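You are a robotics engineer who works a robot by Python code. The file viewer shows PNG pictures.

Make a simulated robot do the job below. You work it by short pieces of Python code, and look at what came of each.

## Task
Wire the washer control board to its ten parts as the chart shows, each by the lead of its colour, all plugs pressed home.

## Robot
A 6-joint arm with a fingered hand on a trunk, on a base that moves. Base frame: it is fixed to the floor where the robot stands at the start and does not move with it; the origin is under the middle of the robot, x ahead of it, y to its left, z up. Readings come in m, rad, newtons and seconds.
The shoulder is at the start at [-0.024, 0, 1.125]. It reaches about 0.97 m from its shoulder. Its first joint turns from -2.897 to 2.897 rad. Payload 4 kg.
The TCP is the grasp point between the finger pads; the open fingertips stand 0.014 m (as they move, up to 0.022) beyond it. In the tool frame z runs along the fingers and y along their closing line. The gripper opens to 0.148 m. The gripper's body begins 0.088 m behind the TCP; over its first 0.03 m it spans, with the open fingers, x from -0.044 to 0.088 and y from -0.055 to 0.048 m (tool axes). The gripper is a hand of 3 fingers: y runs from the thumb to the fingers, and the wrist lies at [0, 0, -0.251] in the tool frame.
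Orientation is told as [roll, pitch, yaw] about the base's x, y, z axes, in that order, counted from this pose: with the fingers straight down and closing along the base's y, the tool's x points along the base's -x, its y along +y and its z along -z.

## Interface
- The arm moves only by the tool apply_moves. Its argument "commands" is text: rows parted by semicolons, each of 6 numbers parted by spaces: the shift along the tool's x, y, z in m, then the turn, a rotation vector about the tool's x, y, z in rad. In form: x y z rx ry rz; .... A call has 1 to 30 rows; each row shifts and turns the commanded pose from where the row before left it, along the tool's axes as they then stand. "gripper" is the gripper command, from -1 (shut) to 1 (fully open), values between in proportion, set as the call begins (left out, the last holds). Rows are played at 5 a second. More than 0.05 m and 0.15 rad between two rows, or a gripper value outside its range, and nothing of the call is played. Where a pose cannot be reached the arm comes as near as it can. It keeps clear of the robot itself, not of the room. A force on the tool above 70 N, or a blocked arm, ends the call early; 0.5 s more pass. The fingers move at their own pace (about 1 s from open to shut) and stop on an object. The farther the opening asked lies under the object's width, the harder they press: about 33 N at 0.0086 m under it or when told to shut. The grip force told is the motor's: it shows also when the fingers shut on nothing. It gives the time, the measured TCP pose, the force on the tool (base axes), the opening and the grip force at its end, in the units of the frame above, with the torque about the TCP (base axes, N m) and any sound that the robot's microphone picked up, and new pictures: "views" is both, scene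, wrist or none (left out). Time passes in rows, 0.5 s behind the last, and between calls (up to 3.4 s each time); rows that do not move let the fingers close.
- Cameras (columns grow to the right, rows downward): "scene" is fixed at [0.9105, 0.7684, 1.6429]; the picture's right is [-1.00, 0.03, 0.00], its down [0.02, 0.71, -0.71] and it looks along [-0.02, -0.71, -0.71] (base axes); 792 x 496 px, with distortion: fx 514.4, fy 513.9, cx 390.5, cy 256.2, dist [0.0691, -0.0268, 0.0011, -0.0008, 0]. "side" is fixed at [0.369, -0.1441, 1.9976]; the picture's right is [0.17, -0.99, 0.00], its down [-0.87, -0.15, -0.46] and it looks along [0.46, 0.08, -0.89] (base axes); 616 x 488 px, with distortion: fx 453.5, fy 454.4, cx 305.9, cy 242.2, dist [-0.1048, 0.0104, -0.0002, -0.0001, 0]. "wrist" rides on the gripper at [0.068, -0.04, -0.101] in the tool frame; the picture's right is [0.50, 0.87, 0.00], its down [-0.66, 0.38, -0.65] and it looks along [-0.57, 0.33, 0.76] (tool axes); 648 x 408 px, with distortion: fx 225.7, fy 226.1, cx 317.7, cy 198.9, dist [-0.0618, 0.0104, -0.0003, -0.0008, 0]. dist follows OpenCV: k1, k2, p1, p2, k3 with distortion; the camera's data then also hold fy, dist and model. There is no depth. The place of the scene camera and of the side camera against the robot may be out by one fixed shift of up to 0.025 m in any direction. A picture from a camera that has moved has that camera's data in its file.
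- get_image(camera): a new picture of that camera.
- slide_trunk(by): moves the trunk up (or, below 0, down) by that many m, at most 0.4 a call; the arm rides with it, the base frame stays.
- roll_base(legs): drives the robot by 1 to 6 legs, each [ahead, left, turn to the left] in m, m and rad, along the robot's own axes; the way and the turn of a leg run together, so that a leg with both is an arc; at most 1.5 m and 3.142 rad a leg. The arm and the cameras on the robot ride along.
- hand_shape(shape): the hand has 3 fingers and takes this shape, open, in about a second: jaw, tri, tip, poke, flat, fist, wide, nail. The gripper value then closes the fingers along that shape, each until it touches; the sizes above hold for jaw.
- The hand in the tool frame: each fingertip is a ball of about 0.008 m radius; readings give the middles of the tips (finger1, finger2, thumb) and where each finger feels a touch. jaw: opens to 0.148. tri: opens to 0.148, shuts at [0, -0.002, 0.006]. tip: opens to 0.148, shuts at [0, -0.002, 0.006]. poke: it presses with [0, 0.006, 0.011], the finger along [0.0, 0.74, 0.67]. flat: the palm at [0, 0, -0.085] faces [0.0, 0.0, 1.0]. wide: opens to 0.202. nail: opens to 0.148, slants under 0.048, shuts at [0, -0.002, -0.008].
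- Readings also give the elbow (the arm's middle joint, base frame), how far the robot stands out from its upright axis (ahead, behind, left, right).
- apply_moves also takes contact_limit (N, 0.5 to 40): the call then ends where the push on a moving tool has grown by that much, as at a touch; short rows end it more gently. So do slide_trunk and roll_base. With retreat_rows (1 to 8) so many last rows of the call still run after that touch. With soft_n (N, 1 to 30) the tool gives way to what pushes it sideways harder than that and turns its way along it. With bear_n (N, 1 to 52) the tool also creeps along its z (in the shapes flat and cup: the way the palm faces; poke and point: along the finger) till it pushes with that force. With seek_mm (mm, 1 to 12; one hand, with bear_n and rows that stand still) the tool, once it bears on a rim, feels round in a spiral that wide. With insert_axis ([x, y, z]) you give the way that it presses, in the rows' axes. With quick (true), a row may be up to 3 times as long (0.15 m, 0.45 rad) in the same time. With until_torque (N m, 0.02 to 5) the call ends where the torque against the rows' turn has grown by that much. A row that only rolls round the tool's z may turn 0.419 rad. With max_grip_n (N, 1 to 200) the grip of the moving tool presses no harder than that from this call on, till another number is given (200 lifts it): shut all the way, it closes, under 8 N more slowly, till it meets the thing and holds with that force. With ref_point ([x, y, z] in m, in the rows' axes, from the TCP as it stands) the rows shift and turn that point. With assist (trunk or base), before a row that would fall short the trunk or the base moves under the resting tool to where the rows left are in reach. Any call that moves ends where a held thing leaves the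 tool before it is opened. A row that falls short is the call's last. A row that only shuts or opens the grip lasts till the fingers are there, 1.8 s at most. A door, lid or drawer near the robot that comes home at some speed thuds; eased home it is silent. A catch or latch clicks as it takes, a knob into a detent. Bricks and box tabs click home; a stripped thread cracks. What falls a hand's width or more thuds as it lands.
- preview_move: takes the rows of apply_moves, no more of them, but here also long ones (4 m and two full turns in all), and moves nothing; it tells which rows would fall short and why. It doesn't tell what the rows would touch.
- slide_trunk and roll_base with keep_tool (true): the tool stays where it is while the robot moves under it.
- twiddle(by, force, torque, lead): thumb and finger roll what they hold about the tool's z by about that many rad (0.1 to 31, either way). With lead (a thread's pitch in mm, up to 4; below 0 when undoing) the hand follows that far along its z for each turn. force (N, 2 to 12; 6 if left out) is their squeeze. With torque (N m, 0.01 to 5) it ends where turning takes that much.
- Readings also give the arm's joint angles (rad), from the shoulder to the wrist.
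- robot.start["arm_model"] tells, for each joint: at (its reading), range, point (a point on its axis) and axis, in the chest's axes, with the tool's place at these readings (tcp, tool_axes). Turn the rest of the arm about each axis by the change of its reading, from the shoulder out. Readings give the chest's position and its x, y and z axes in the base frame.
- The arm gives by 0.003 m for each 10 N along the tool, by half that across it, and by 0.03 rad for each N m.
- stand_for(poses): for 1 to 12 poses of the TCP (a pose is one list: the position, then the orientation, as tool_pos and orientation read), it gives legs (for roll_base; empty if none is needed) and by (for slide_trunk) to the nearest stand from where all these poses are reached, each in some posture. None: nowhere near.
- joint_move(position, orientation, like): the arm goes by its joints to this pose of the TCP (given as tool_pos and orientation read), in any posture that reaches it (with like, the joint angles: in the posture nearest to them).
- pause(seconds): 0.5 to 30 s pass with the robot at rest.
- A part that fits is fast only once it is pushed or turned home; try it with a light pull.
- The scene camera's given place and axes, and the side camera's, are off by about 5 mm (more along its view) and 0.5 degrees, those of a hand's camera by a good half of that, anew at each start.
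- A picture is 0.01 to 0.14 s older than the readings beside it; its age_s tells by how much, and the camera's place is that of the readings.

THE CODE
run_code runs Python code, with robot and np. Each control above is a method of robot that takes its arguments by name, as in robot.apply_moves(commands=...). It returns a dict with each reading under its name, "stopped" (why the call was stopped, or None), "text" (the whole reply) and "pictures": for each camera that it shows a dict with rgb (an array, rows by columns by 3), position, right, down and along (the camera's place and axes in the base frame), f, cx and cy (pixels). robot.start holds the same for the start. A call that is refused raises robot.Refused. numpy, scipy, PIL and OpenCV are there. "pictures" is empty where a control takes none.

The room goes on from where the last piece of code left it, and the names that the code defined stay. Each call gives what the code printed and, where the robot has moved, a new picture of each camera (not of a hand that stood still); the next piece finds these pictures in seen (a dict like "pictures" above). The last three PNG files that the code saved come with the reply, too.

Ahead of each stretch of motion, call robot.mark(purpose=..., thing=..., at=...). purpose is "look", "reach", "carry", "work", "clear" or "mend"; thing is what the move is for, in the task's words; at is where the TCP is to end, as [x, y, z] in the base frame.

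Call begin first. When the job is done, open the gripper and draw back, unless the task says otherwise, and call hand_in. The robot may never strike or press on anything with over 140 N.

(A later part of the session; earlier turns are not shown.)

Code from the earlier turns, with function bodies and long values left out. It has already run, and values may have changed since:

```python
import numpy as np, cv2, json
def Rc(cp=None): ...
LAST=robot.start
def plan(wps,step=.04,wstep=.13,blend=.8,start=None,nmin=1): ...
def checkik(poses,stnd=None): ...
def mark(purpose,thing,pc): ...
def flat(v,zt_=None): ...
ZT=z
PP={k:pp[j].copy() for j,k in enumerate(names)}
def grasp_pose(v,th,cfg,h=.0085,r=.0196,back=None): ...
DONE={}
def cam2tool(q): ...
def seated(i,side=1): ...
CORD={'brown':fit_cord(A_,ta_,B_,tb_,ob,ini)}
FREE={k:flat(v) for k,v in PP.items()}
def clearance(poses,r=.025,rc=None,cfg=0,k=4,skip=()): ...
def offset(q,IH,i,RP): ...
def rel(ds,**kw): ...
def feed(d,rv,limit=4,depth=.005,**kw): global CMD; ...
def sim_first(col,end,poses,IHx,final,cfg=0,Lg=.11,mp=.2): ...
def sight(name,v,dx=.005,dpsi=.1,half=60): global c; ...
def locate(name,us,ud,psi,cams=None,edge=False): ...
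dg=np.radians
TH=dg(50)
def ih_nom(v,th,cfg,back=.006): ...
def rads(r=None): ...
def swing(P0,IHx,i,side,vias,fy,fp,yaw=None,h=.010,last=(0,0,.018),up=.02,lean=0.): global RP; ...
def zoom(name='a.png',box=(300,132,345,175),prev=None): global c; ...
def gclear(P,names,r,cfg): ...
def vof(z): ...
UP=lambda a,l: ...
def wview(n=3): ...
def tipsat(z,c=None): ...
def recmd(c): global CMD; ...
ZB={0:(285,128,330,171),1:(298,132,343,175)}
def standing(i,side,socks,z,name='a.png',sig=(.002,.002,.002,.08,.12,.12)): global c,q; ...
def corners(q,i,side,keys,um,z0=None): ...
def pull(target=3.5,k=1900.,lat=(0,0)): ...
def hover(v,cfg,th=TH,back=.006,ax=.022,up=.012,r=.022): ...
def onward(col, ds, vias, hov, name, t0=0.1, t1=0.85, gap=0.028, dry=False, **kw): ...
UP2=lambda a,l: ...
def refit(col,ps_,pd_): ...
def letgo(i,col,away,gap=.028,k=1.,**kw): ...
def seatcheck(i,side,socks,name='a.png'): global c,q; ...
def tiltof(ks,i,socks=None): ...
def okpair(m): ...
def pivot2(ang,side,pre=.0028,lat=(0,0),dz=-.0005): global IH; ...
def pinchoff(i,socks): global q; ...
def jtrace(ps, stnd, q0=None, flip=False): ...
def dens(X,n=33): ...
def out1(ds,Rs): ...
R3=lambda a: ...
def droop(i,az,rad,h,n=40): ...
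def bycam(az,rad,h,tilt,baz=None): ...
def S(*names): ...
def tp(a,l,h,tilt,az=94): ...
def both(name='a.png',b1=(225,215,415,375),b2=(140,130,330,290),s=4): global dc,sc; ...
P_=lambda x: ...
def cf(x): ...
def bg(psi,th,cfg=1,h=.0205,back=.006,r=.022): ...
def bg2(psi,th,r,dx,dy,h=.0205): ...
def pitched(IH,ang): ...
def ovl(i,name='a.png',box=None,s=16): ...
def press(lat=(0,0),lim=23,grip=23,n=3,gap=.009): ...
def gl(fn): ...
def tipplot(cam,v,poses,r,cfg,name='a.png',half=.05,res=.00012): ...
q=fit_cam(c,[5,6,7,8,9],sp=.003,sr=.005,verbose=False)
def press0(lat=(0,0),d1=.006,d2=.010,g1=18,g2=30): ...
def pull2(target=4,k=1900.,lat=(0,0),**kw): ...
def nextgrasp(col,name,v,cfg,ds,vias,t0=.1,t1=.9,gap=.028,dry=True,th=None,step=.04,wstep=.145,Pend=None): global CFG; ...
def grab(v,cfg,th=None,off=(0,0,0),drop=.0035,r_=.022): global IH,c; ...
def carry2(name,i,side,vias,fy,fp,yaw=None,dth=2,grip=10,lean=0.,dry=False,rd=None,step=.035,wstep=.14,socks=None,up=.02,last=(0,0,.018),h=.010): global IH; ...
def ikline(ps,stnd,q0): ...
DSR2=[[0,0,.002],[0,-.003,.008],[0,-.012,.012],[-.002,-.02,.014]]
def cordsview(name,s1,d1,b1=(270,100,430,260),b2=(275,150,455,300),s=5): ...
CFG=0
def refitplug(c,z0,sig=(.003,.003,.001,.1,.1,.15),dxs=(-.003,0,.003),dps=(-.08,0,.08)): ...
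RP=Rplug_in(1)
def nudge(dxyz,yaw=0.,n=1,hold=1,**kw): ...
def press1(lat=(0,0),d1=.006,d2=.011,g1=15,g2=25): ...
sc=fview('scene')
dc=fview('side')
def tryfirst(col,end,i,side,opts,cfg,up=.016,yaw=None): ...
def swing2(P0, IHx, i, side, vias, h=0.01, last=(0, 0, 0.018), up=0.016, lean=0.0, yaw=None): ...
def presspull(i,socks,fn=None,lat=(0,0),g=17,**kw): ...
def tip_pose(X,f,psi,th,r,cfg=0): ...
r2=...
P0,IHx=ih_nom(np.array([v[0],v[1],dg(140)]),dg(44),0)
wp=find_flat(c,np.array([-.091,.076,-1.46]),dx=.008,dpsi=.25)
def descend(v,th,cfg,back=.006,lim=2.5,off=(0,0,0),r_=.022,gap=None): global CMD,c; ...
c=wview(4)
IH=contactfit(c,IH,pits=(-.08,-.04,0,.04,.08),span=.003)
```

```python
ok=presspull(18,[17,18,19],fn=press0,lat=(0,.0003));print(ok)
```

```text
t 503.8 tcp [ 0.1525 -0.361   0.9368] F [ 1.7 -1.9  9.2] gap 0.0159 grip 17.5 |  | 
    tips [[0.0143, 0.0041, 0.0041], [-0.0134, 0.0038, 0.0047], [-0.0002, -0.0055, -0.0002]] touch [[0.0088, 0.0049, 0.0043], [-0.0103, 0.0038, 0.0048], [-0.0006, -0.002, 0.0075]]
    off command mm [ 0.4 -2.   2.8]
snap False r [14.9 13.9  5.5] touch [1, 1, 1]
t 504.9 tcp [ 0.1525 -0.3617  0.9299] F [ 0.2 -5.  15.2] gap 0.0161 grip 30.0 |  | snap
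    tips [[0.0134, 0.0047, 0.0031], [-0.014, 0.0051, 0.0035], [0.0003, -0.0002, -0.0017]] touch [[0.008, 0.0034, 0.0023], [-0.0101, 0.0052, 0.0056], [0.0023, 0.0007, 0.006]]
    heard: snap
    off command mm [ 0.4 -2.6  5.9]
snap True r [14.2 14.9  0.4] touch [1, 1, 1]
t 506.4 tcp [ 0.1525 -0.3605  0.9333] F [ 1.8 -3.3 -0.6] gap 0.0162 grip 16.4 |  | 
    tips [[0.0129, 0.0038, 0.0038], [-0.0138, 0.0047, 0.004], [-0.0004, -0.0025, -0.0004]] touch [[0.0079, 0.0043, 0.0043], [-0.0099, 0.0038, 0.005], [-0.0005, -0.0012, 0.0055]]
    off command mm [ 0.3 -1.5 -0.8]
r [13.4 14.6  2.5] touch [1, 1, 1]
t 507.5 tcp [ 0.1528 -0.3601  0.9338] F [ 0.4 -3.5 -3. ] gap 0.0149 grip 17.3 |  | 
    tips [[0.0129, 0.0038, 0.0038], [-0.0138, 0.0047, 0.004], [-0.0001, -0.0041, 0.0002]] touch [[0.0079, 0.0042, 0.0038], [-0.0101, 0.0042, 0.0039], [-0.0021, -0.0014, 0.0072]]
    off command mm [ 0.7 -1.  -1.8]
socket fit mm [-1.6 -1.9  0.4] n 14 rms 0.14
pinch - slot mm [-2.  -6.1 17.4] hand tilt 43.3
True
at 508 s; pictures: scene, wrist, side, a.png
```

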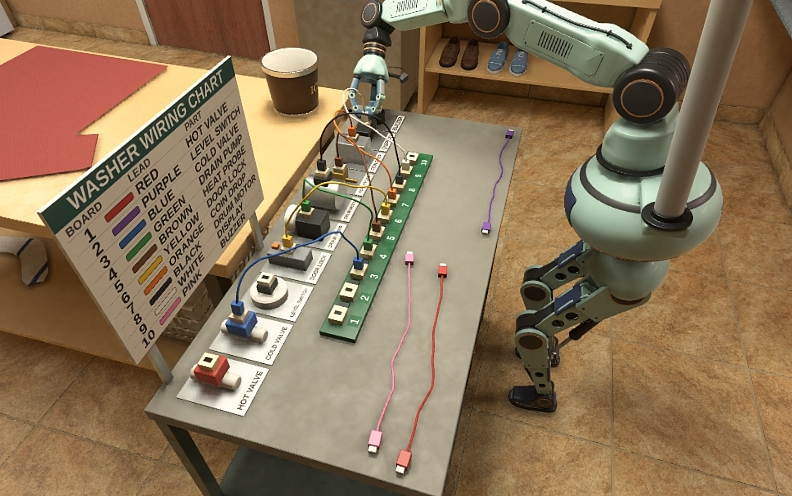

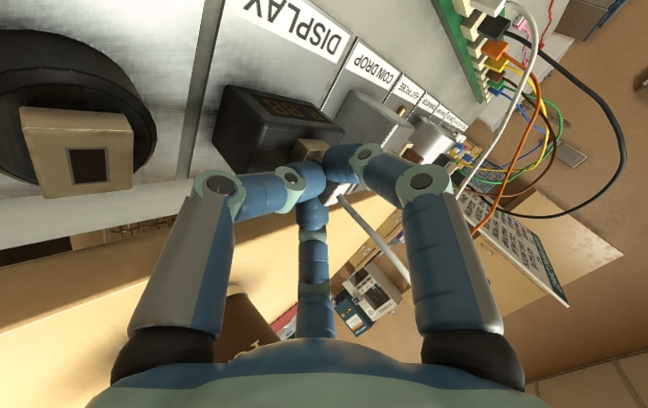

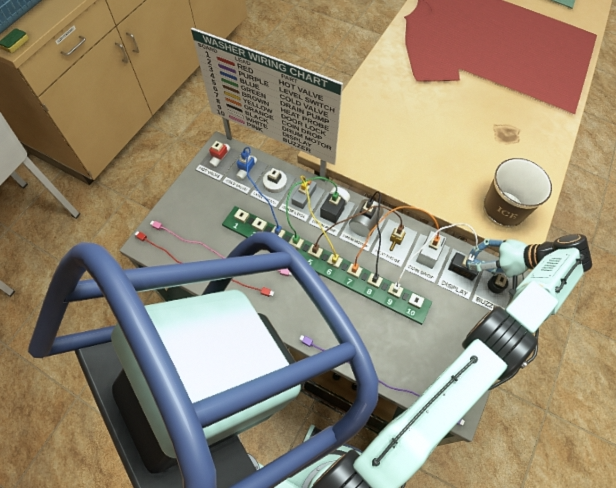

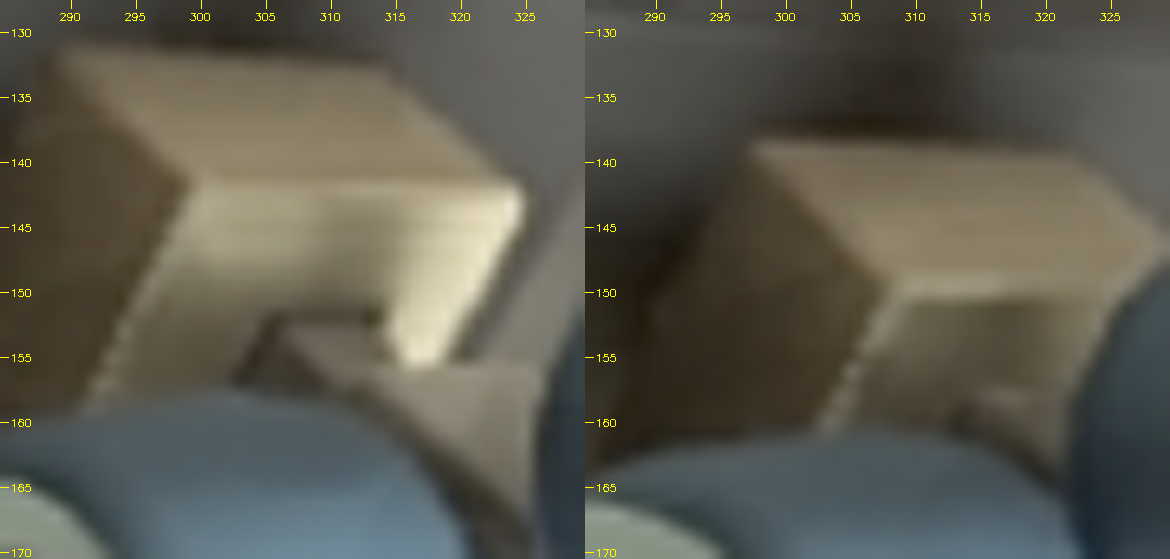

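```python
DONE[18]='white'
S('sim_first','tryfirst','swing2','obstacles','leg_to','Rto','Rplug_in')
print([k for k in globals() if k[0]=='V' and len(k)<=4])
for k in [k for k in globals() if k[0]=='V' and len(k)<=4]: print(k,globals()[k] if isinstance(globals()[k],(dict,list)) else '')
```

```text
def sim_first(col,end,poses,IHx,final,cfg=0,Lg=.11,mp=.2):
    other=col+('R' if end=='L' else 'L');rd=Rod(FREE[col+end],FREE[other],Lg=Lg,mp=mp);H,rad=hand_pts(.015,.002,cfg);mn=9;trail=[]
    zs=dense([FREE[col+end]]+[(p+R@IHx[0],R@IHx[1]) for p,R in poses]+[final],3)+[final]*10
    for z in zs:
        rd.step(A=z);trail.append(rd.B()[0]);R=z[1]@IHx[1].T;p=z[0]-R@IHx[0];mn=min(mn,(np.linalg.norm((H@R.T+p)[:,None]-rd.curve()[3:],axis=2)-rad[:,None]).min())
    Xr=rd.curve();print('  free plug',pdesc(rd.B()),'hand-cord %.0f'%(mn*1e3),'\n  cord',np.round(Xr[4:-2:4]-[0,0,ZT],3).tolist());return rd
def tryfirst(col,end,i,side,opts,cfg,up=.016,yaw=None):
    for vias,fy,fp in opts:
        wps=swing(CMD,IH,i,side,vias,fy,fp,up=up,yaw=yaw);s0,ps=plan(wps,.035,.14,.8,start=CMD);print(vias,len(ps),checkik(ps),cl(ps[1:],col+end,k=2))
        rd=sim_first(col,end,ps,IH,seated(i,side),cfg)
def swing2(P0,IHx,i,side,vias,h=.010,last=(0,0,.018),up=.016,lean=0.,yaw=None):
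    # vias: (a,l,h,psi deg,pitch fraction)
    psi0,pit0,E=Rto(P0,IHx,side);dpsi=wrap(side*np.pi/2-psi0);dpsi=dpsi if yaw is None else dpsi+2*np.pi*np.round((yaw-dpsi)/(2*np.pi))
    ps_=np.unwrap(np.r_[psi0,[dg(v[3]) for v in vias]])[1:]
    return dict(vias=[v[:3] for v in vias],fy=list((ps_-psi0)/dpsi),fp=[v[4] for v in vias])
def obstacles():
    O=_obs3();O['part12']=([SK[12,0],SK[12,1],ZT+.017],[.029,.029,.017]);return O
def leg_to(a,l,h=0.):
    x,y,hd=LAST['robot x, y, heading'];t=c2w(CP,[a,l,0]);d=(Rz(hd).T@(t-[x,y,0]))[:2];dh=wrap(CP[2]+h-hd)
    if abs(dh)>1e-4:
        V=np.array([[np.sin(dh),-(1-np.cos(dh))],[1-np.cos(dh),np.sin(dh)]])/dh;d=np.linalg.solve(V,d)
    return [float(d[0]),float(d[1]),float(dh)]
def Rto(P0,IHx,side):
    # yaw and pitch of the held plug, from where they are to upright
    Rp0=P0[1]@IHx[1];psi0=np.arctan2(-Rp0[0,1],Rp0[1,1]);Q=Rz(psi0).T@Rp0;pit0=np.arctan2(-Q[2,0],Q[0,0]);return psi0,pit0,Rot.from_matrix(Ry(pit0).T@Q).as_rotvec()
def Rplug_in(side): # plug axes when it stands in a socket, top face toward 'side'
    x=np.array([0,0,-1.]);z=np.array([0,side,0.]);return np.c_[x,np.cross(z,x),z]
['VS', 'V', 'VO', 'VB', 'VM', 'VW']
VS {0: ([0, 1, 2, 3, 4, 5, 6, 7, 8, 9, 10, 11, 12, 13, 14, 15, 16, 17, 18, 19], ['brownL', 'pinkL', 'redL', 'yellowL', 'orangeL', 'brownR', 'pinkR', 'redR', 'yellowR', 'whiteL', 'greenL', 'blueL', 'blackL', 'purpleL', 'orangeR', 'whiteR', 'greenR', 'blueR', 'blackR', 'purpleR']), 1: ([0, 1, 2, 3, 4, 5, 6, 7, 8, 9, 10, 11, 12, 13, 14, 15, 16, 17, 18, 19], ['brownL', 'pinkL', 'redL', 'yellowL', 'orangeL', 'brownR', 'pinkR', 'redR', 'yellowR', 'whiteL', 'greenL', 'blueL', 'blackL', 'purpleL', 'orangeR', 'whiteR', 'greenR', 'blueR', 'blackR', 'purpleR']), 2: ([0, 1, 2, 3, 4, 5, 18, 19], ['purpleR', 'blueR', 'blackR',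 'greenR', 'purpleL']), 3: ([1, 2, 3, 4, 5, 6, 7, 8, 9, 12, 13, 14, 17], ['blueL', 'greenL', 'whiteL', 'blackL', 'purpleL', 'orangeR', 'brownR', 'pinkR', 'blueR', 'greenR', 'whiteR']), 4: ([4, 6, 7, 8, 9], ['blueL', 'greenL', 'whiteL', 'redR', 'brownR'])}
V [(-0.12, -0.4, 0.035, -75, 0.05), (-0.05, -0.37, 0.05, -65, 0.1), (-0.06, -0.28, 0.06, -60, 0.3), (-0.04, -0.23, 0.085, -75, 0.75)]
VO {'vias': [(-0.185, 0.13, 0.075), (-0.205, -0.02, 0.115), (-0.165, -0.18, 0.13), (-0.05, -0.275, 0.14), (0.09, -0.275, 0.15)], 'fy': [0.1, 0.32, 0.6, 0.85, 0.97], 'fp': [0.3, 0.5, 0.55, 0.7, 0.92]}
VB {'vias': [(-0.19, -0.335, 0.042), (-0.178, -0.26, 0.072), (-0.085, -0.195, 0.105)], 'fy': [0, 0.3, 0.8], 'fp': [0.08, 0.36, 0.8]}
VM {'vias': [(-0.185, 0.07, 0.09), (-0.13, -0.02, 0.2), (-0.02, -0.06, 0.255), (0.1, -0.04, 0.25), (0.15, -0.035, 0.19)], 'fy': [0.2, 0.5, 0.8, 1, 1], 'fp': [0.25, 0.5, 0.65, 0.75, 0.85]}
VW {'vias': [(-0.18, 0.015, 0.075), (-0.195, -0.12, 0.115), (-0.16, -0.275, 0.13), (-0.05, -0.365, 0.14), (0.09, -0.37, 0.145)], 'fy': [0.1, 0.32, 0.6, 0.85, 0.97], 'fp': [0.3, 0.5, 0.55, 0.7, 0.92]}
at 508 s; pictures: none, as the robot has not moved
```

```python
CORD['white']=r2.curve()
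both('a.png',b1=(330,220,470,480),b2=(130,150,330,330),s=3)
vp=locate('pinkR',(409.5,255.5),None,dg(-76),cams=[sc]);print(vp,np.degrees(vp[2]))
FREE['pinkR']=flat(wp);PP['pinkR']=wp;vp=wp.copy()
for ps_ in(-76,-82,-88):
    print(ps_,checkik([grasp_pose([vp[0],vp[1],dg(ps_)],TH,0,h=.0088,r=.0213,back=.006)]),clearance([grasp_pose([vp[0],vp[1],dg(ps_)],TH,0,h=.0088,r=.0213,back=.006)],r=.0213,cfg=0,k=5,skip=('pinkR','table')))
P0,IHx=ih_nom(vp,TH,0)
def tf(P0,IHx,col,end,i,side,opts,cfg,up=.016,yaw=None,stnd=None,lean=0.):
    out=[]
    for vias,fy,fp in opts:
        wps=swing(P0,IHx,i,side,vias,fy,fp,up=up,yaw=yaw,lean=lean);s0,ps=plan(wps,.035,.14,.8,start=P0)
        print(vias,len(ps),checkik(ps,stnd),clearance(ps[1:],r=.0165,rc=.008,cfg=cfg,skip=(col+end,),k=3))
        out.append(sim_first(col,end,ps,IHx,seated(i,side),cfg))
    return out
rds=tf(P0,IHx,'pink','R',9,-1,[
 ([(-.10,0,.045),(-.11,-.15,.06),(-.08,-.265,.075)],[.5,1,1],[.1,.4,.85]),
 ([(-.115,0,.045),(-.15,-.15,.06),(-.12,-.27,.075)],[.5,1,1],[.1,.4,.85]),
 ([(-.12,0,.045),(-.17,-.15,.05),(-.15,-.27,.06),(-.06,-.285,.075)],[.5,1,1,1],[.1,.3,.6,.95])],0)
```

```text
Traceback (most recent call last):
  File "code375", line 2, in <module>
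    both('a.png',b1=(330,220,470,480),b2=(130,150,330,330),s=3)
    ~~~~^^^^^^^^^^^^^^^^^^^^^^^^^^^^^^^^^^^^^^^^^^^^^^^^^^^^^^^
  File "code256", line 7, in both
    Image.fromarray(np.hstack([gcrop(dict(sc,rgb=bright(sc,.8)),*b1,s,None,10),gcrop(dict(dc,rgb=bright(dc,.8)),*b2,s,None,10)])).save(name)
                    ~~~~~~~~~^^^^^^^^^^^^^^^^^^^^^^^^^^^^^^^^^^^^^^^^^^^^^^^^^^^^^^^^^^^^^^^^^^^^^^^^^^^^^^^^^^^^^^^^^^^^^^^^^^^
ValueError: all the input array dimensions except for the concatenation axis must match exactly, but along dimension 0, the array at index 0 has size 780 and the array at index 1 has size 540
at 508 s; pictures: none, as the robot has not moved
```

```python
both('b.png',b1=(330,220,470,480),b2=(130,130,330,390),s=3)
FREE['pinkR']=flat(wp);PP['pinkR']=wp;vp=wp.copy()
for ps_ in(-76,-82,-88):
    print(ps_,checkik([grasp_pose([vp[0],vp[1],dg(ps_)],TH,0,h=.0088,r=.0213,back=.006)]),clearance([grasp_pose([vp[0],vp[1],dg(ps_)],TH,0,h=.0088,r=.0213,back=.006)],r=.0213,cfg=0,k=5,skip=('pinkR','table')))
P0,IHx=ih_nom(vp,TH,0)
def tf(P0,IHx,col,end,i,side,opts,cfg,up=.016,yaw=None,stnd=None,lean=0.):
    out=[]
    for vias,fy,fp in opts:
        wps=swing(P0,IHx,i,side,vias,fy,fp,up=up,yaw=yaw,lean=lean);s0,ps=plan(wps,.035,.14,.8,start=P0)
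        print(vias,len(ps),checkik(ps,stnd),clearance(ps[1:],r=.0165,rc=.008,cfg=cfg,skip=(col+end,),k=3))
        out.append(sim_first(col,end,ps,IHx,seated(i,side),cfg))
    return out
rds=tf(P0,IHx,'pink','R',9,-1,[
 ([(-.10,0,.045),(-.11,-.15,.06),(-.08,-.265,.075)],[.5,1,1],[.1,.4,.85]),
 ([(-.115,0,.045),(-.15,-.15,.06),(-.12,-.27,.075)],[.5,1,1],[.1,.4,.85]),
 ([(-.12,0,.045),(-.17,-.15,.05),(-.15,-.27,.06),(-.06,-.285,.075)],[.5,1,1,1],[.1,.3,.6,.95])],0)
```

```text
-76 margin 0.33 reach 0.680 jump 1.42 [((5.3, 0, 17), 'board'), ((11.8, 0, 8), 'redR'), ((33.0, 0, 20), 'sock2'), ((38.4, 0, 17), 'sock3'), ((38.4, 0, 20), 'plug2')]
-82 margin 0.24 reach 0.694 jump 1.44 [((1.8, 0, 17), 'board'), ((16.6, 0, 7), 'redR'), ((26.9, 0, 20), 'sock2'), ((32.9, 0, 20), 'plug2'), ((33.8, 0, 18), 'sock3')]
-88 margin 0.15 reach 0.707 jump 1.46 [((-1.3, 0, 17), 'board'), ((21.2, 0, 20), 'sock2'), ((21.3, 0, 6), 'redR'), ((28.6, 0, 20), 'plug2'), ((28.6, 0, 20), 'sock3')]
[(-0.1, 0, 0.045), (-0.11, -0.15, 0.06), (-0.08, -0.265, 0.075)] 17 margin 0.34 reach 0.675 jump 1.43 [((17.4, 15, 24), 'sock9'), ((20.4, 0, 0), 'table'), ((20.7, 0, 16), 'board')]
  free plug p [-0.099  0.064  0.006] nose [-0.33  0.94 -0.  ] face [-0.01  0.    1.  ] hand-cord 34 
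  cord [[-0.008, -0.233, 0.095], [-0.023, -0.173, 0.089], [-0.038, -0.118, 0.06], [-0.055, -0.065, 0.029], [-0.074, -0.007, 0.011]]
[(-0.115, 0, 0.045), (-0.15, -0.15, 0.06), (-0.12, -0.27, 0.075)] 18 margin 0.29 reach 0.675 jump 1.43 [((17.4, 16, 24), 'sock9'), ((20.4, 0, 0), 'table'), ((24.1, 0, 6), 'redR')]
  free plug p [-0.118  0.058  0.006] nose [-0.39  0.92 -0.  ] face [-0.01 -0.    1.  ] hand-cord 34 
  cord [[-0.01, -0.234, 0.095], [-0.027, -0.174, 0.089], [-0.045, -0.12, 0.06], [-0.065, -0.068, 0.029], [-0.089, -0.012, 0.011]]
[(-0.12, 0, 0.045), (-0.17, -0.15, 0.05), (-0.15, -0.27, 0.06), (-0.06, -0.285, 0.075)] 19 margin 0.24 reach 0.675 jump 1.43 [((17.4, 17, 24), 'sock9'), ((20.3, 0, 0), 'table'), ((23.0, 0, 6), 'redR')]
  free plug p [-0.128  0.053  0.006] nose [-0.43  0.91 -0.  ] face [-0.01 -0.    1.  ] hand-cord 34 
  cord [[-0.011, -0.234, 0.095], [-0.03, -0.174, 0.089], [-0.049, -0.121, 0.06], [-0.071, -0.07, 0.029], [-0.096, -0.015, 0.011]]
at 508 s; pictures: b.png
```

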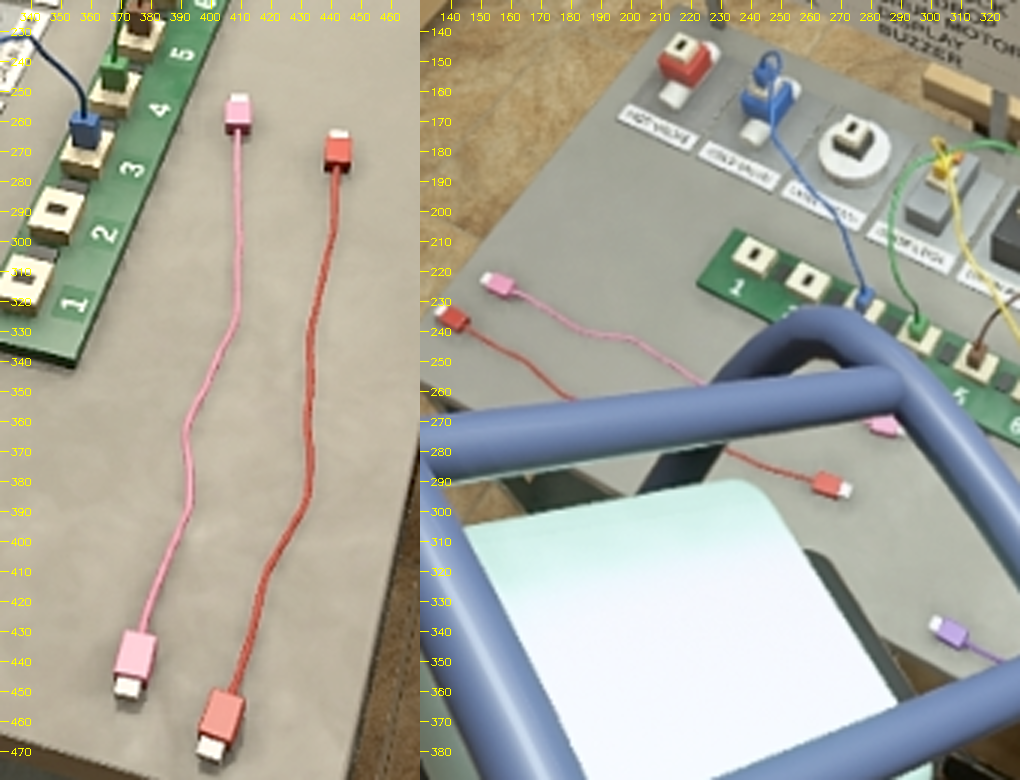

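```python
vp=wp.copy()
VIA=[(.10,-.41,.125),(-.03,-.37,.14),(-.13,-.23,.13),(-.125,-.02,.10)]
ps=nextgrasp('white','pinkR',vp,0,DSR2,VIA,t0=.15,t1=.9,gap=.026,dry=True)
for n,P in enumerate(ps[:12]): print(n,np.round(P[0]-[0,0,ZT],3),clearance([P],r=.021,cfg=0,k=2))
```

```text
25 rows margin 0.26 reach 0.716 jump 0.27 [((19.1, 20, 0), 'pinkR'), ((23.8, 20, 16), 'board'), ((26.6, 20, 0), 'table'), ((28.0, 0, 12), 'cord white'), ((28.9, 20, 4), 'redR')]
0 [ 0.152 -0.359  0.078] [((-0.3, 0, 24), 'sock18'), ((0.0, 0, 12), 'plug18')]
1 [ 0.152 -0.362  0.086] [((2.4, 0, 12), 'plug18'), ((6.4, 0, 24), 'sock18')]
2 [ 0.152 -0.374  0.098] [((10.7, 0, 12), 'cord white'), ((13.0, 0, 12), 'plug18')]
3 [ 0.15  -0.394  0.112] [((25.6, 0, 12), 'cord white'), ((33.9, 0, 12), 'plug18')]
4 [ 0.133 -0.4    0.116] [((28.0, 0, 12), 'cord white'), ((40.5, 0, 12), 'plug18')]
5 [ 0.097 -0.405  0.124] [((45.7, 0, 16), 'cord white'), ((56.3, 0, 12), 'plug18')]
6 [ 0.062 -0.398  0.129] [((64.6, 0, 16), 'cord white'), ((78.4, 0, 13), 'plug18')]
7 [ 0.027 -0.388  0.133] [((85.2, 0, 20), 'cord white'), ((99.6, 0, 16), 'plug18')]
8 [-0.006 -0.377  0.137] [((103.5, 0, 20), 'cord white'), ((111.6, 0, 24), 'table')]
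9 [-0.034 -0.359  0.139] [((114.3, 0, 12), 'sock9'), ((114.9, 0, 24), 'table')]
10 [-0.057 -0.332  0.137] [((103.3, 0, 12), 'sock9'), ((108.6, 0, 12), 'board')]
11 [-0.078 -0.303  0.135] [((87.1, 0, 20), 'cord white'), ((102.3, 0, 13), 'sock9')]
at 508 s; pictures: none, as the robot has not moved
```

```python
r=nextgrasp('white','pinkR',vp,0,DSR2,VIA,t0=.15,t1=.9,gap=.027,dry=False)
w=sight('pinkR',vp);print(rads())
both('b.png',b1=(320,80,440,180),b2=(390,205,510,305),s=7)
print(tiltof([sc,dc],8),tiltof([sc,dc],18))
```

```text
0,  78,  74]],

       [[114,  83,  50],
        [109,  77,  43],
        [109,  76,  42],
        ...,
        [ 90,  90,  83],
        [ 88,  88,  82],
        [ 87,  85,  80]],

       [[129, 101,  73],
        [105,  75,  43],
        [110,  78,  44],
        ...,
        [ 94,  94,  87],
        [ 93,  93,  86],
        [ 90,  89,  83]],

       ...,

       [[177, 139,  92],
        [181, 143,  97],
        [185, 147, 101],
        ...,
        [172, 136,  93],
        [169, 133,  90],
        [176, 140,  97]],

       [[183, 145,  98],
        [180, 142,  96],
        [178, 140,  95],
        ...,
        [168, 132,  89],
        [172, 136,  92],
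        [170, 134,  90]],

       [[184, 144,  97],
        [175, 136,  90],
        [180, 142,  97],
        ...,
        [161, 126,  82],
        [171, 136,  91],
        [181, 145, 100]]], shape=(496, 792, 3), dtype=uint8), 'dots': array([[367.394 , 121.5193],
       [366.5672, 121.4585],
       [365.7323, 121.4544],
       [364.8396, 121.8258],
       [363.9802, 121.9851],
       [363.1786, 121.7754],
       [362.3938, 121.4607],
       [361.6824, 120.6767],
       [365.4408, 125.6319],
       [364.6508, 125.2744],
       [363.8686, 124.8704],
       [363.064 , 124.6128],
       [358.7711, 125.0915],
       [369.5496, 122.5854],
       [369.2987, 122.9796],
       [368.7745, 123.2047],
       [369.4631, 124.1867],
       [368.2654, 125.1056],
       [367.0653, 124.915 ],
       [359.9703, 120.984 ],
       [359.8654, 121.4757],
       [358.4949, 121.7078],
       [358.151 , 122.0475],
       [358.0058, 122.5175],
       [357.8458, 122.979 ],
       [357.5941, 123.382 ],
       [357.3894, 123.8168],
       [364.0234, 122.4263],
       [364.5184, 125.1106],
       [363.001 , 124.296 ],
       [361.5005, 123.3867],
       [366.5411, 123.3033],
       [365.924 , 123.6582],
       [365.4458, 124.1025],
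       [361.5178, 122.305 ],
       [361.7267, 123.189 ],
       [361.8022, 123.9894]]), ('sm', 0.6): array([[[111.9407,  79.2597,  44.5855],
        [110.1097,  77.2906,  42.637 ],
        [108.9536,  76.3262,  42.3347],
        ...,
        [ 87.5218,  86.5235,  81.0715],
        [ 84.0423,  83.014 ,  77.9785],
        [ 81.6663,  79.8682,  75.5239]],

       [[114.9606,  83.967 ,  51.2526],
        [109.9096,  78.0879,  44.4601],
        [108.8882,  76.5143,  42.5824],
        ...,
        [ 90.2109,  89.8687,  83.2904],
        [ 88.0983,  87.6459,  81.7015],
        [ 86.6284,  85.08  ,  79.9055]],

       [[128.5691, 100.5096,  71.7188],
        [110.6149,  80.6808,  49.135 ],
        [108.5058,  76.886 ,  43.3539],
        ...,
        [ 94.2159,  93.9024,  86.9379],
        [ 92.498 ,  92.1563,  85.4402],
        [ 90.5889,  89.5927,  83.4512]],

       ...,

       [[179.1086, 141.1035,  94.417 ],
        [180.6757, 142.6715,  96.5667],
        [182.0843, 144.086 ,  98.3699],
        ...,
        [171.3318, 135.1971,  91.997 ],
        [172.6894, 136.5821,  93.4097],
        [175.898 , 139.8711,  96.5657]],

       [[181.6861, 143.379 ,  96.5539],
        [179.8109, 141.6429,  95.6176],
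        [178.0938, 140.0676,  94.9252],
        ...,
        [168.6085, 132.7483,  89.3314],
        [170.9778, 135.1155,  91.2532],
        [172.6144, 136.6426,  92.6426]],

       [[182.4657, 142.9506,  96.1238],
        [177.8152, 138.9859,  92.988 ],
        [177.7054, 139.5664,  94.5617],
        ...,
        [163.721 , 128.5499,  84.6704],
        [170.9978, 135.6877,  91.0303],
        [177.7542, 141.8957,  97.0715]]], shape=(496, 792, 3), dtype=float32)}, {'position': array([-0.4993, -0.214 ,  1.9966]), 'right': array([ 0.4793, -0.8776,  0.0002]), 'down': array([-0.7778, -0.4249, -0.463 ]), 'along': array([ 0.4065,  0.2218, -0.8863]), 'f': 453.5, 'cx': 305.9, 'cy': 242.2, 'fy': 454.4, 'dist': array([-0.1048,  0.0104, -0.0002, -0.0001,  0.    ]), 'model': 'radial', 'age_s': 0.131, 'rgb': array([[[ 57,  81,  92],
        [ 61,  84,  94],
        [ 61,  84,  95],
        ...,
        [163, 141,  99],
        [163, 143, 103],
        [162, 142, 103]],

       [[ 58,  82,  92],
        [ 57,  80,  91],
        [ 50,  73,  84],
        ...,
        [164, 141,  99],
        [165, 143, 102],
        [160, 139,  98]],

       [[ 58,  81,  92],
        [ 58,  81,  93],
        [ 51,  75,  86],
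        ...,
        [159, 135,  92],
        [160, 137,  95],
        [157, 135,  94]],

       ...,

       [[128, 105,  75],
        [123,  99,  66],
        [132, 105,  70],
        ...,
        [190, 162, 112],
        [188, 160, 109],
        [193, 165, 115]],

       [[124, 104,  75],
        [125, 105,  75],
        [124, 101,  69],
        ...,
        [190, 163, 113],
        [186, 159, 109],
        [185, 157, 108]],

       [[109,  89,  59],
        [110,  91,  62],
        [125, 105,  76],
        ...,
        [191, 165, 115],
        [189, 162, 113],
        [184, 158, 108]]], shape=(488, 616, 3), dtype=uint8), 'dots': array([[470.9183, 266.1072],
       [471.2792, 265.432 ],
       [471.5249, 264.7117],
       [471.7663, 263.9911],
       [472.0958, 263.3074],
       [472.4583, 262.6382],
       [472.7661, 261.9485],
       [473.0455, 261.2487],
       [473.2988, 260.5399],
       [462.3489, 262.1166],
       [462.5875, 261.3944],
       [462.8867, 260.6986],
       [463.2   , 260.0102],
       [463.4862, 259.3119],
       [463.7955, 258.6245],
       [464.1209, 257.9452],
       [464.3906, 257.2442],
       [464.571 , 256.5076],
       [469.2981, 266.4735],
       [468.5341, 266.1441],
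       [467.7555, 265.8467],
       [466.9635, 265.5791],
       [466.1827, 265.288 ],
       [465.4182, 264.9626],
       [464.6481, 264.65  ],
       [463.9034, 264.2839],
       [463.1871, 263.8575],
       [472.7867, 257.9207],
       [471.2058, 257.4151],
       [470.4004, 257.1956],
       [469.7309, 256.6832],
       [467.5677, 255.4849],
       [466.8409, 255.0994],
       [469.3796, 263.6348],
       [470.0644, 262.3159],
       [470.7112, 260.9868],
       [465.1943, 261.7631],
       [465.6082, 260.3358],
       [466.1401, 258.9622],
       [468.1381, 263.4638],
       [467.0771, 263.1171],
       [466.1159, 262.5574],
       [469.5087, 260.03  ],
       [468.4894, 259.6064],
       [467.4958, 259.1287]]), ('sm', 0.6): array([[[ 57.705 ,  81.5323,  92.2539],
        [ 59.5915,  82.7622,  93.1877],
        [ 59.4224,  82.5982,  93.629 ],
        ...,
        [164.1377, 141.7921,  99.5804],
        [163.031 , 142.4011, 102.0525],
        [161.9368, 141.7298, 102.2418]],

       [[ 57.8159,  81.5109,  91.9608],
        [ 56.8746,  80.0483,  90.9414],
        [ 54.0028,  77.321 ,  88.4904],
        ...,
        [163.9279, 140.7859,  98.3279],
        [163.0182, 141.1242,  99.9775],
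        [160.5096, 139.3625,  98.6384]],

       [[ 57.782 ,  81.232 ,  92.2645],
        [ 56.6449,  80.0166,  91.6808],
        [ 52.6516,  76.72  ,  88.1956],
        ...,
        [159.6931, 135.8641,  92.9406],
        [159.7388, 136.8829,  95.0476],
        [157.988 , 135.849 ,  94.7096]],

       ...,

       [[127.0355, 103.678 ,  72.7034],
        [126.4822, 102.0251,  68.9887],
        [131.5848, 105.0334,  70.039 ],
        ...,
        [189.8378, 162.0076, 111.5633],
        [189.1184, 161.2595, 110.5661],
        [191.0431, 163.076 , 112.9037]],

       [[122.1643, 101.6425,  72.1211],
        [122.7479, 101.7797,  71.3165],
        [126.176 , 103.1345,  71.0361],
        ...,
        [189.8972, 162.8672, 112.7265],
        [187.2984, 160.0753, 110.1822],
        [186.2994, 158.7206, 109.2685]],

       [[111.7697,  91.8997,  62.1784],
        [114.4641,  94.9136,  65.5608],
        [123.3244, 102.6825,  72.7349],
        ...,
        [190.9226, 164.6095, 114.716 ],
        [188.1704, 161.4184, 111.995 ],
        [184.9314, 158.4793, 108.7577]]], shape=(488, 616, 3), dtype=float32)}], (array([ 0.1519, -0.3496,  0.9315]), array([[ 0.0634, -0.9954,  0.0713],
       [ 0.0491,  0.0744,  0.996 ],
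       [-0.9968, -0.0596,  0.0536]])))
at 513 s; pictures: scene, wrist, side, a.png, b.png
```

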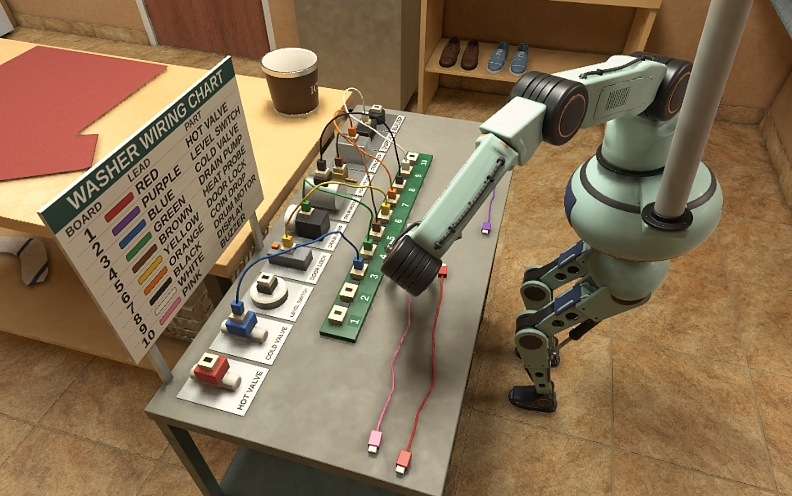

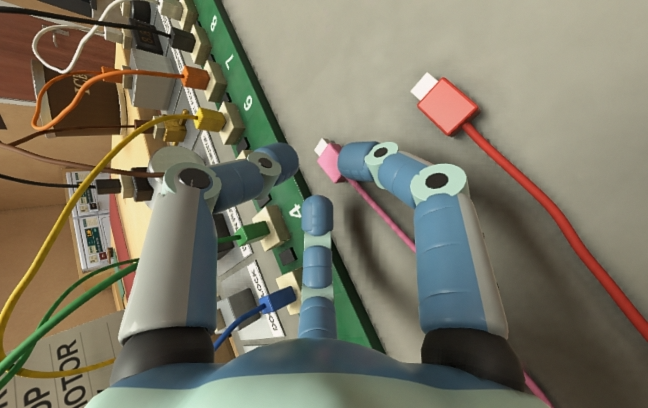

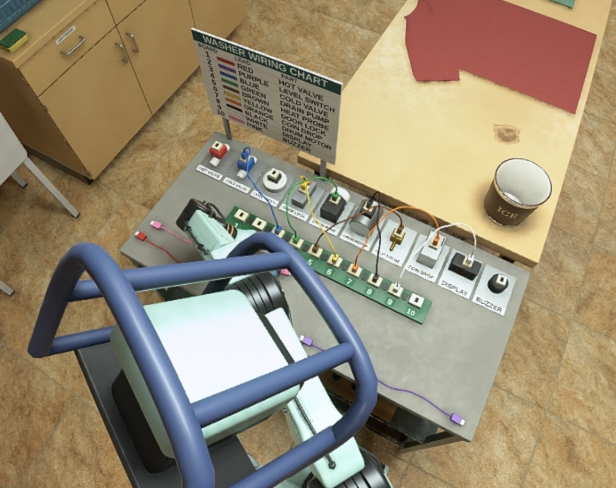

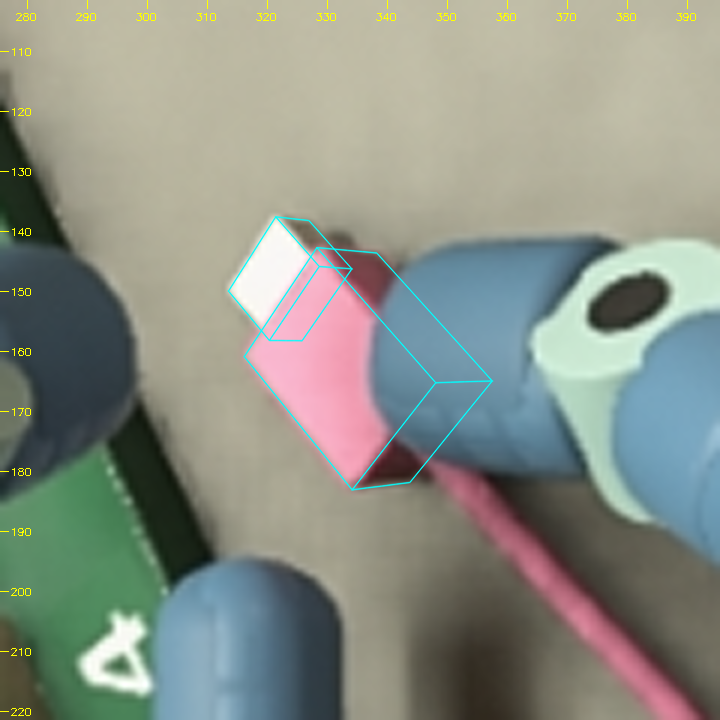

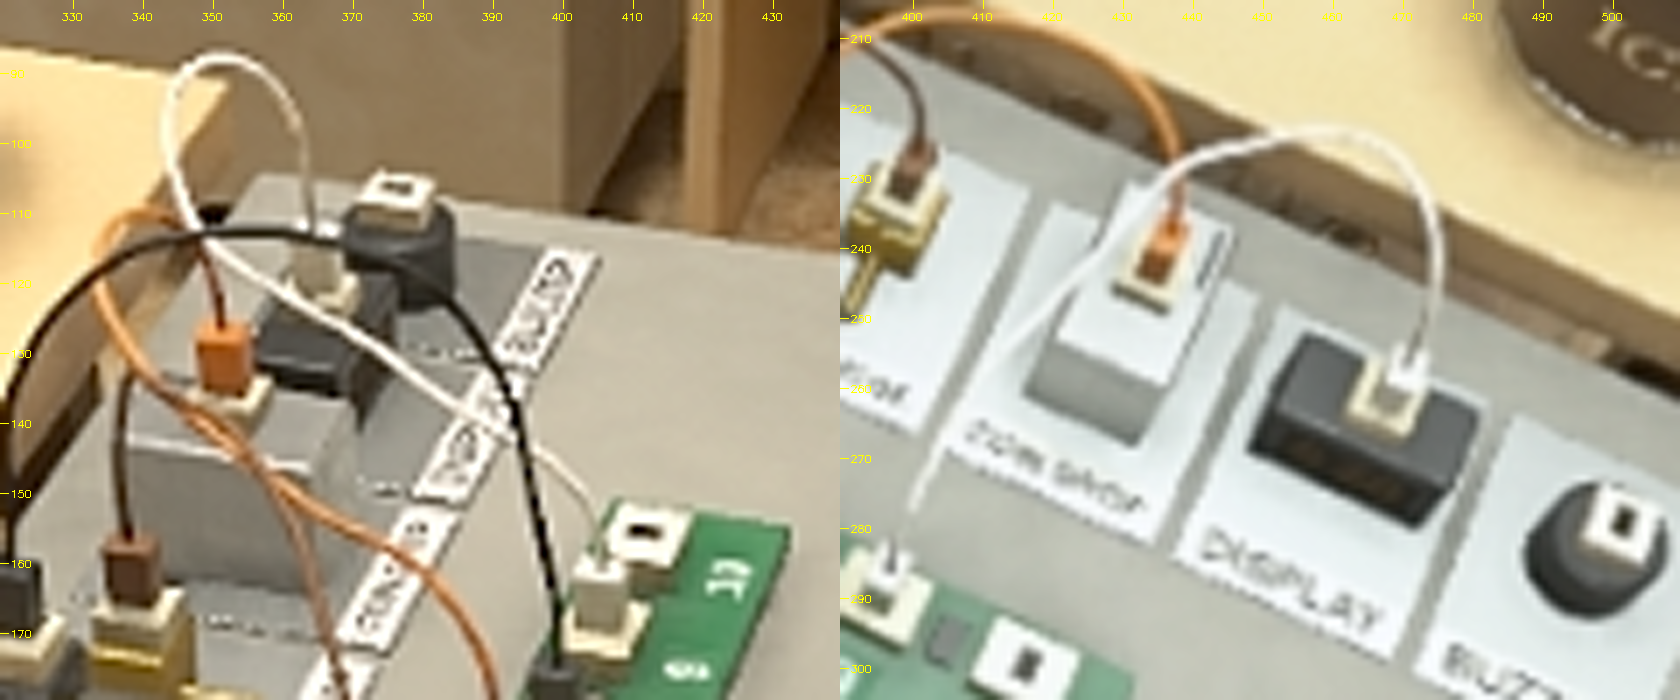

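```python
print(w,rads())
w,m,ok=grab(w,0,r_=.0213);print(ok)
```

```text
[-0.0871  0.077  -1.3273] r [20.7 21.8 21. ] touch []
t 516.1 tcp [-0.0872  0.0793  0.8802] F [ 0.5 -0.5  2.6] gap 0.0261 grip 0.0 | stopped in row 10: the force on the tool changed by as much as was ask | 
    tips [[0.0184, 0.0099, 0.0058], [-0.0188, 0.0109, 0.0059], [-0.0003, -0.021, 0.0061]] touch [[0.0211, 0.0169, 0.0107], [-0.02, 0.017, 0.0114], None]
    off command mm [0. 0. 0.]
flat [-0.0865  0.0764 -1.329 ] moved [ 0.0006 -0.0005 -0.0017]
pair in the plug frame mm [[-5.5, -17.9, 3.4], [-6.2, 19.3, 2.7]] r [20.9 21.7 21. ] touch [1, 1, 0]
t 517.2 tcp [-0.087   0.0803  0.8762] F [-0.2  0.7  2.5] gap 0.0172 grip 5.2 |  | 
    tips [[0.0154, 0.0052, 0.0047], [-0.0158, 0.0053, 0.0052], [0.0001, -0.0122, 0.0043]] touch [[0.01, 0.0059, 0.0056], [-0.0099, 0.0062, 0.0058], None]
    off command mm [ 0.8 -0.  -0.5]
r [16.3 16.7 12.2] touch [1, 1, 0]
coarse [-0.5  0.   1. ] -0.04 in hand: theta 49.6 tips [[-5.6, -15.9, 2.9], [-4.6, 15.3, 2.6], [5.7, -0.8, 16.4]] n 73 rms 0.31 moved [-0.3 -0.2  0.6] [-0.    0.03  0.02]
True
at 517 s; pictures: scene, wrist, side, a.png
```

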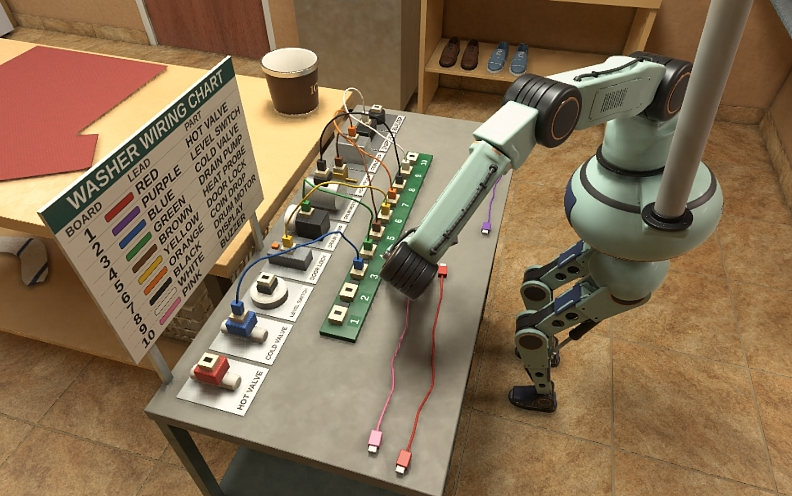

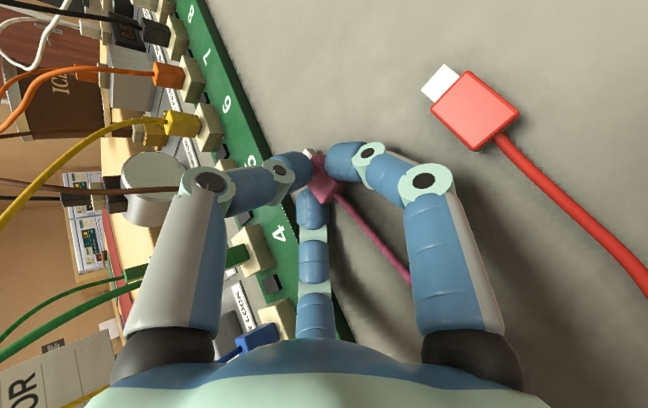

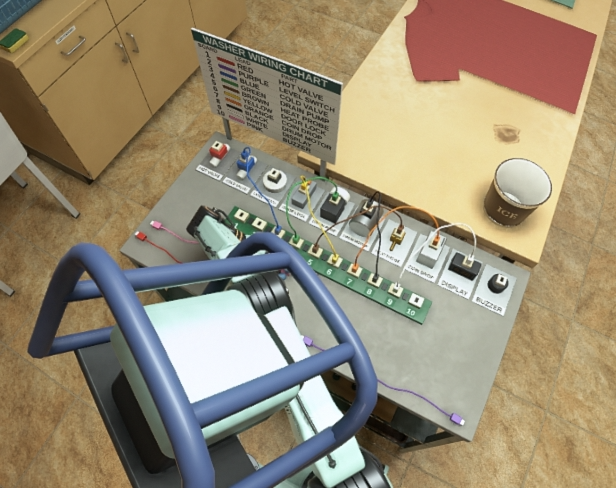

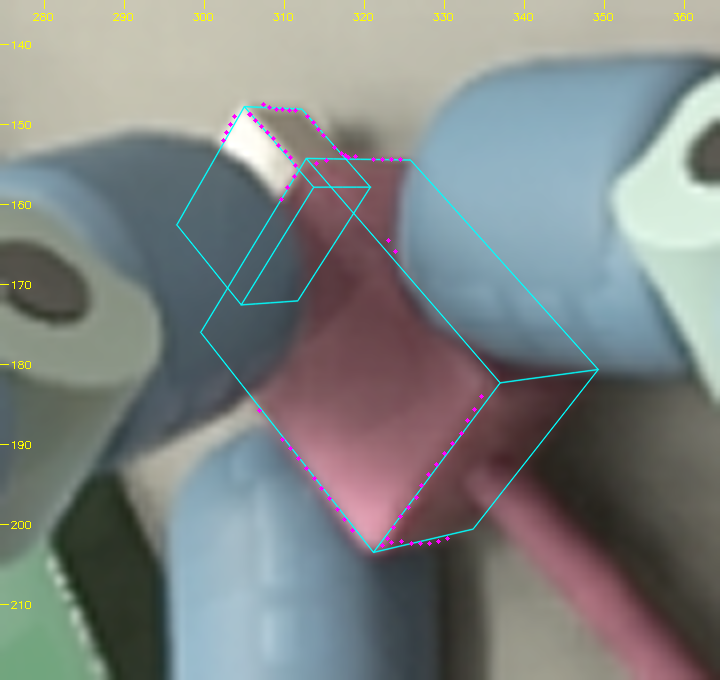

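```python
CMD=cam2tool(c)
VP=dict(vias=[(-.115,0,.045),(-.155,-.15,.055),(-.13,-.265,.068),(-.045,-.285,.075)],fy=[.5,1,1,1],fp=[.1,.35,.7,.97])
rds=tf(CMD,IH,'pink','R',9,-1,[(VP['vias'],VP['fy'],VP['fp'])],0)
d,rv=carry2('pinkR',9,-1,VP['vias'],VP['fy'],VP['fp'],dth=2,grip=10,socks=[8,9],dry=False,up=.016,last=(0,0,.014))
print(d,rv,rads())
```

```text
[(-0.115, 0, 0.045), (-0.155, -0.15, 0.055), (-0.13, -0.265, 0.068), (-0.045, -0.285, 0.075)] 18 margin 0.30 reach 0.675 jump 0.42 [((17.6, 16, 25), 'sock9'), ((18.3, 0, 12), 'table'), ((22.7, 0, 6), 'redR')]
  free plug p [-0.121  0.056  0.006] nose [-0.4   0.91 -0.  ] face [-0.01 -0.    1.  ] hand-cord 33 
  cord [[-0.01, -0.234, 0.095], [-0.028, -0.174, 0.09], [-0.046, -0.121, 0.06], [-0.067, -0.069, 0.029], [-0.091, -0.013, 0.011]]
17 rows margin 0.30 reach 0.675 jump 0.45
[((18.6, 0, 12), 'table'), ((20.0, 15, 25), 'sock9'), ((23.5, 0, 6), 'redR'), ((23.7, 0, 16), 'board'), ((46.5, 0, 20), 'sock3')]
t 521.6 tcp [-0.0018 -0.2799  0.9231] F [-0.3 -0.1  0.9] gap 0.0159 grip 9.6 |  | 
    tips [[0.014, 0.0039, 0.0039], [-0.0138, 0.0037, 0.0052], [-0.0003, -0.0082, 0.0026]] touch [[0.009, 0.0035, 0.0041], [-0.0095, 0.0038, 0.0046], [-0.0004, -0.0024, 0.0062]]
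    off command mm [-1.3  0.   1.6]
coarse [0. 0. 0.] -0.04 in hand: theta 52.0 tips [[-5.2, -14.1, 3.2], [-3.6, 13.7, 2.5], [1.5, 0.1, 13.5]] n 87 rms 0.32 moved [ 0.4 -0.9 -0.8] [ 0.01  0.05 -0.01]
socket fit mm [ 0.1  0.8 -1.2] n 61 rms 0.45
nose - slot mm [-1.9 -0.1 10.2] plug rot [-0.     0.01  -0.005]
[-0.0019 -0.0001  0.0102] [-0.0002  0.0098 -0.0051] r [14.5 14.3  8.2] touch [1, 1, 1]
at 522 s; pictures: scene, wrist, side, a.png
```

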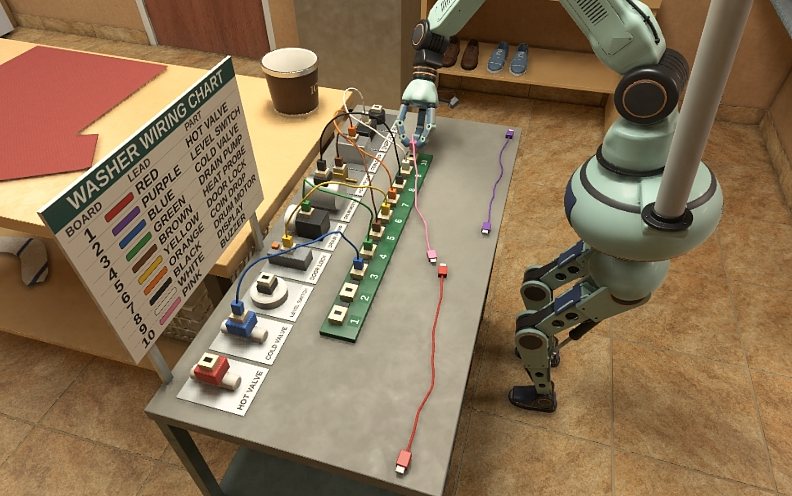

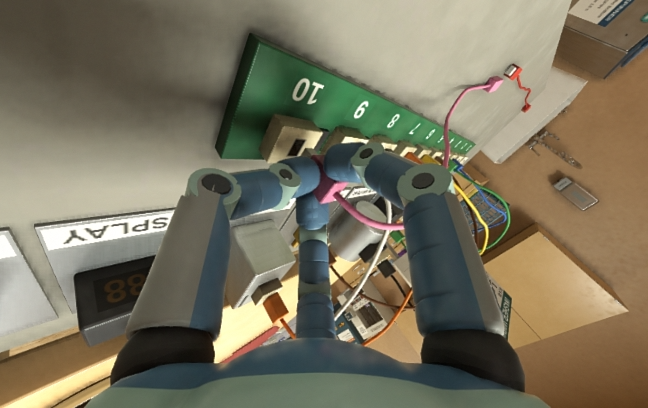

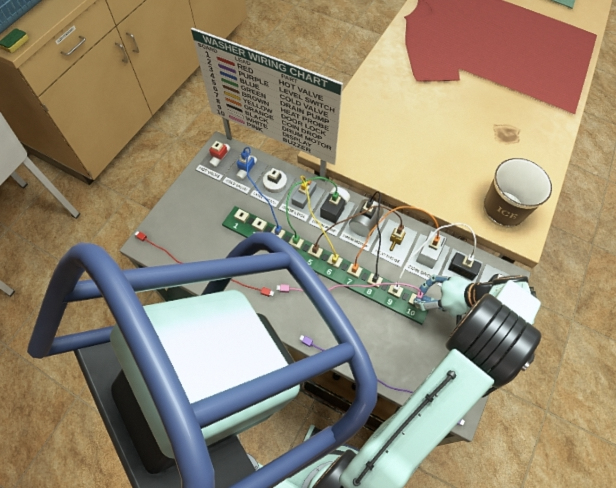

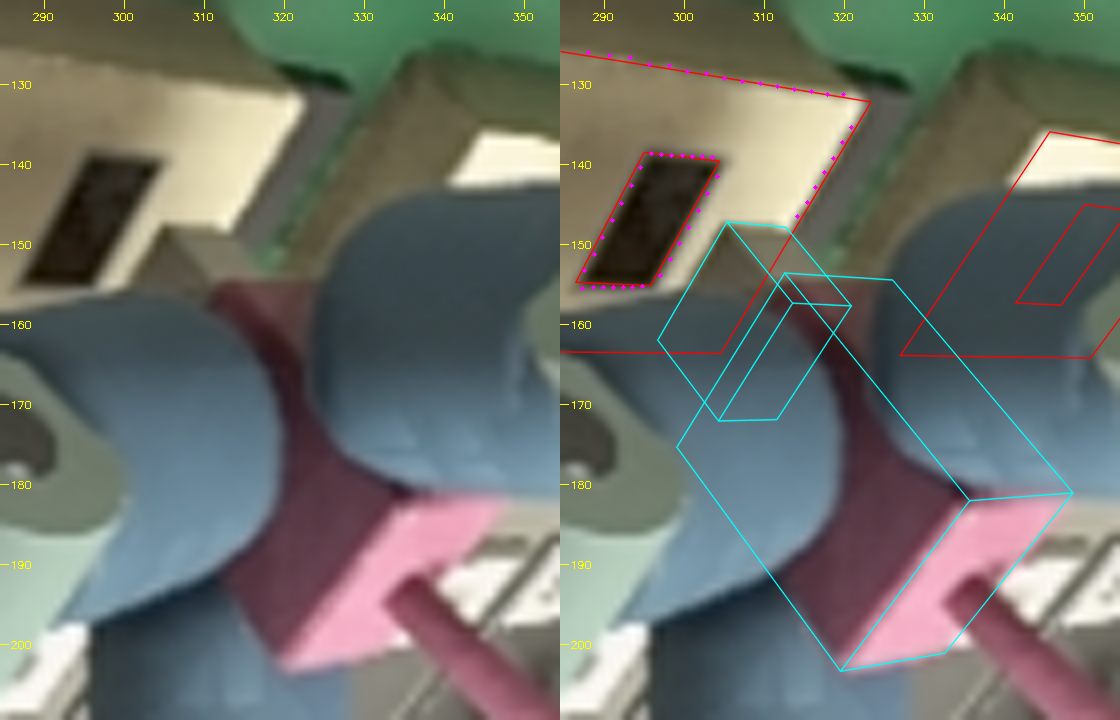

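```python
mark('work','pink plug into board socket 10',CMD[0]+[0,0,-.02])
r=feed(d,rv*[.6,.3,.6],limit=4,depth=.006)
zoom(box=ZB[CFG]);pinchoff(9,[8,9]);print(offset(q,IH,9,RP))
```

```text
t 523.5 tcp [ 0.0004 -0.2799  0.9109] F [1.  1.  2.6] gap 0.0168 grip 9.8 | stopped in row 7: the force on the tool changed by as much as was aske | 
    tips [[0.0146, 0.0041, 0.0053], [-0.0138, 0.0037, 0.0052], [-0.0003, -0.0082, 0.0026]] touch [[0.0089, 0.0041, 0.0048], [-0.0095, 0.0041, 0.0044], [0.0006, -0.0019, 0.0055]]
    off command mm [0. 0. 0.]
socket fit mm [ 0.1  1.  -1. ] n 37 rms 0.30
pinch - slot mm [ 0.5 -2.7 24.2] hand tilt 38.4
nose - slot mm [ 1.  -0.2 -0.6] plug rot [ 0.005 -0.001 -0.012]
(array([ 0.001 , -0.0002, -0.0006]), array([ 0.0052, -0.0009, -0.0119]))
at 524 s; pictures: scene, wrist, side, a.png
```

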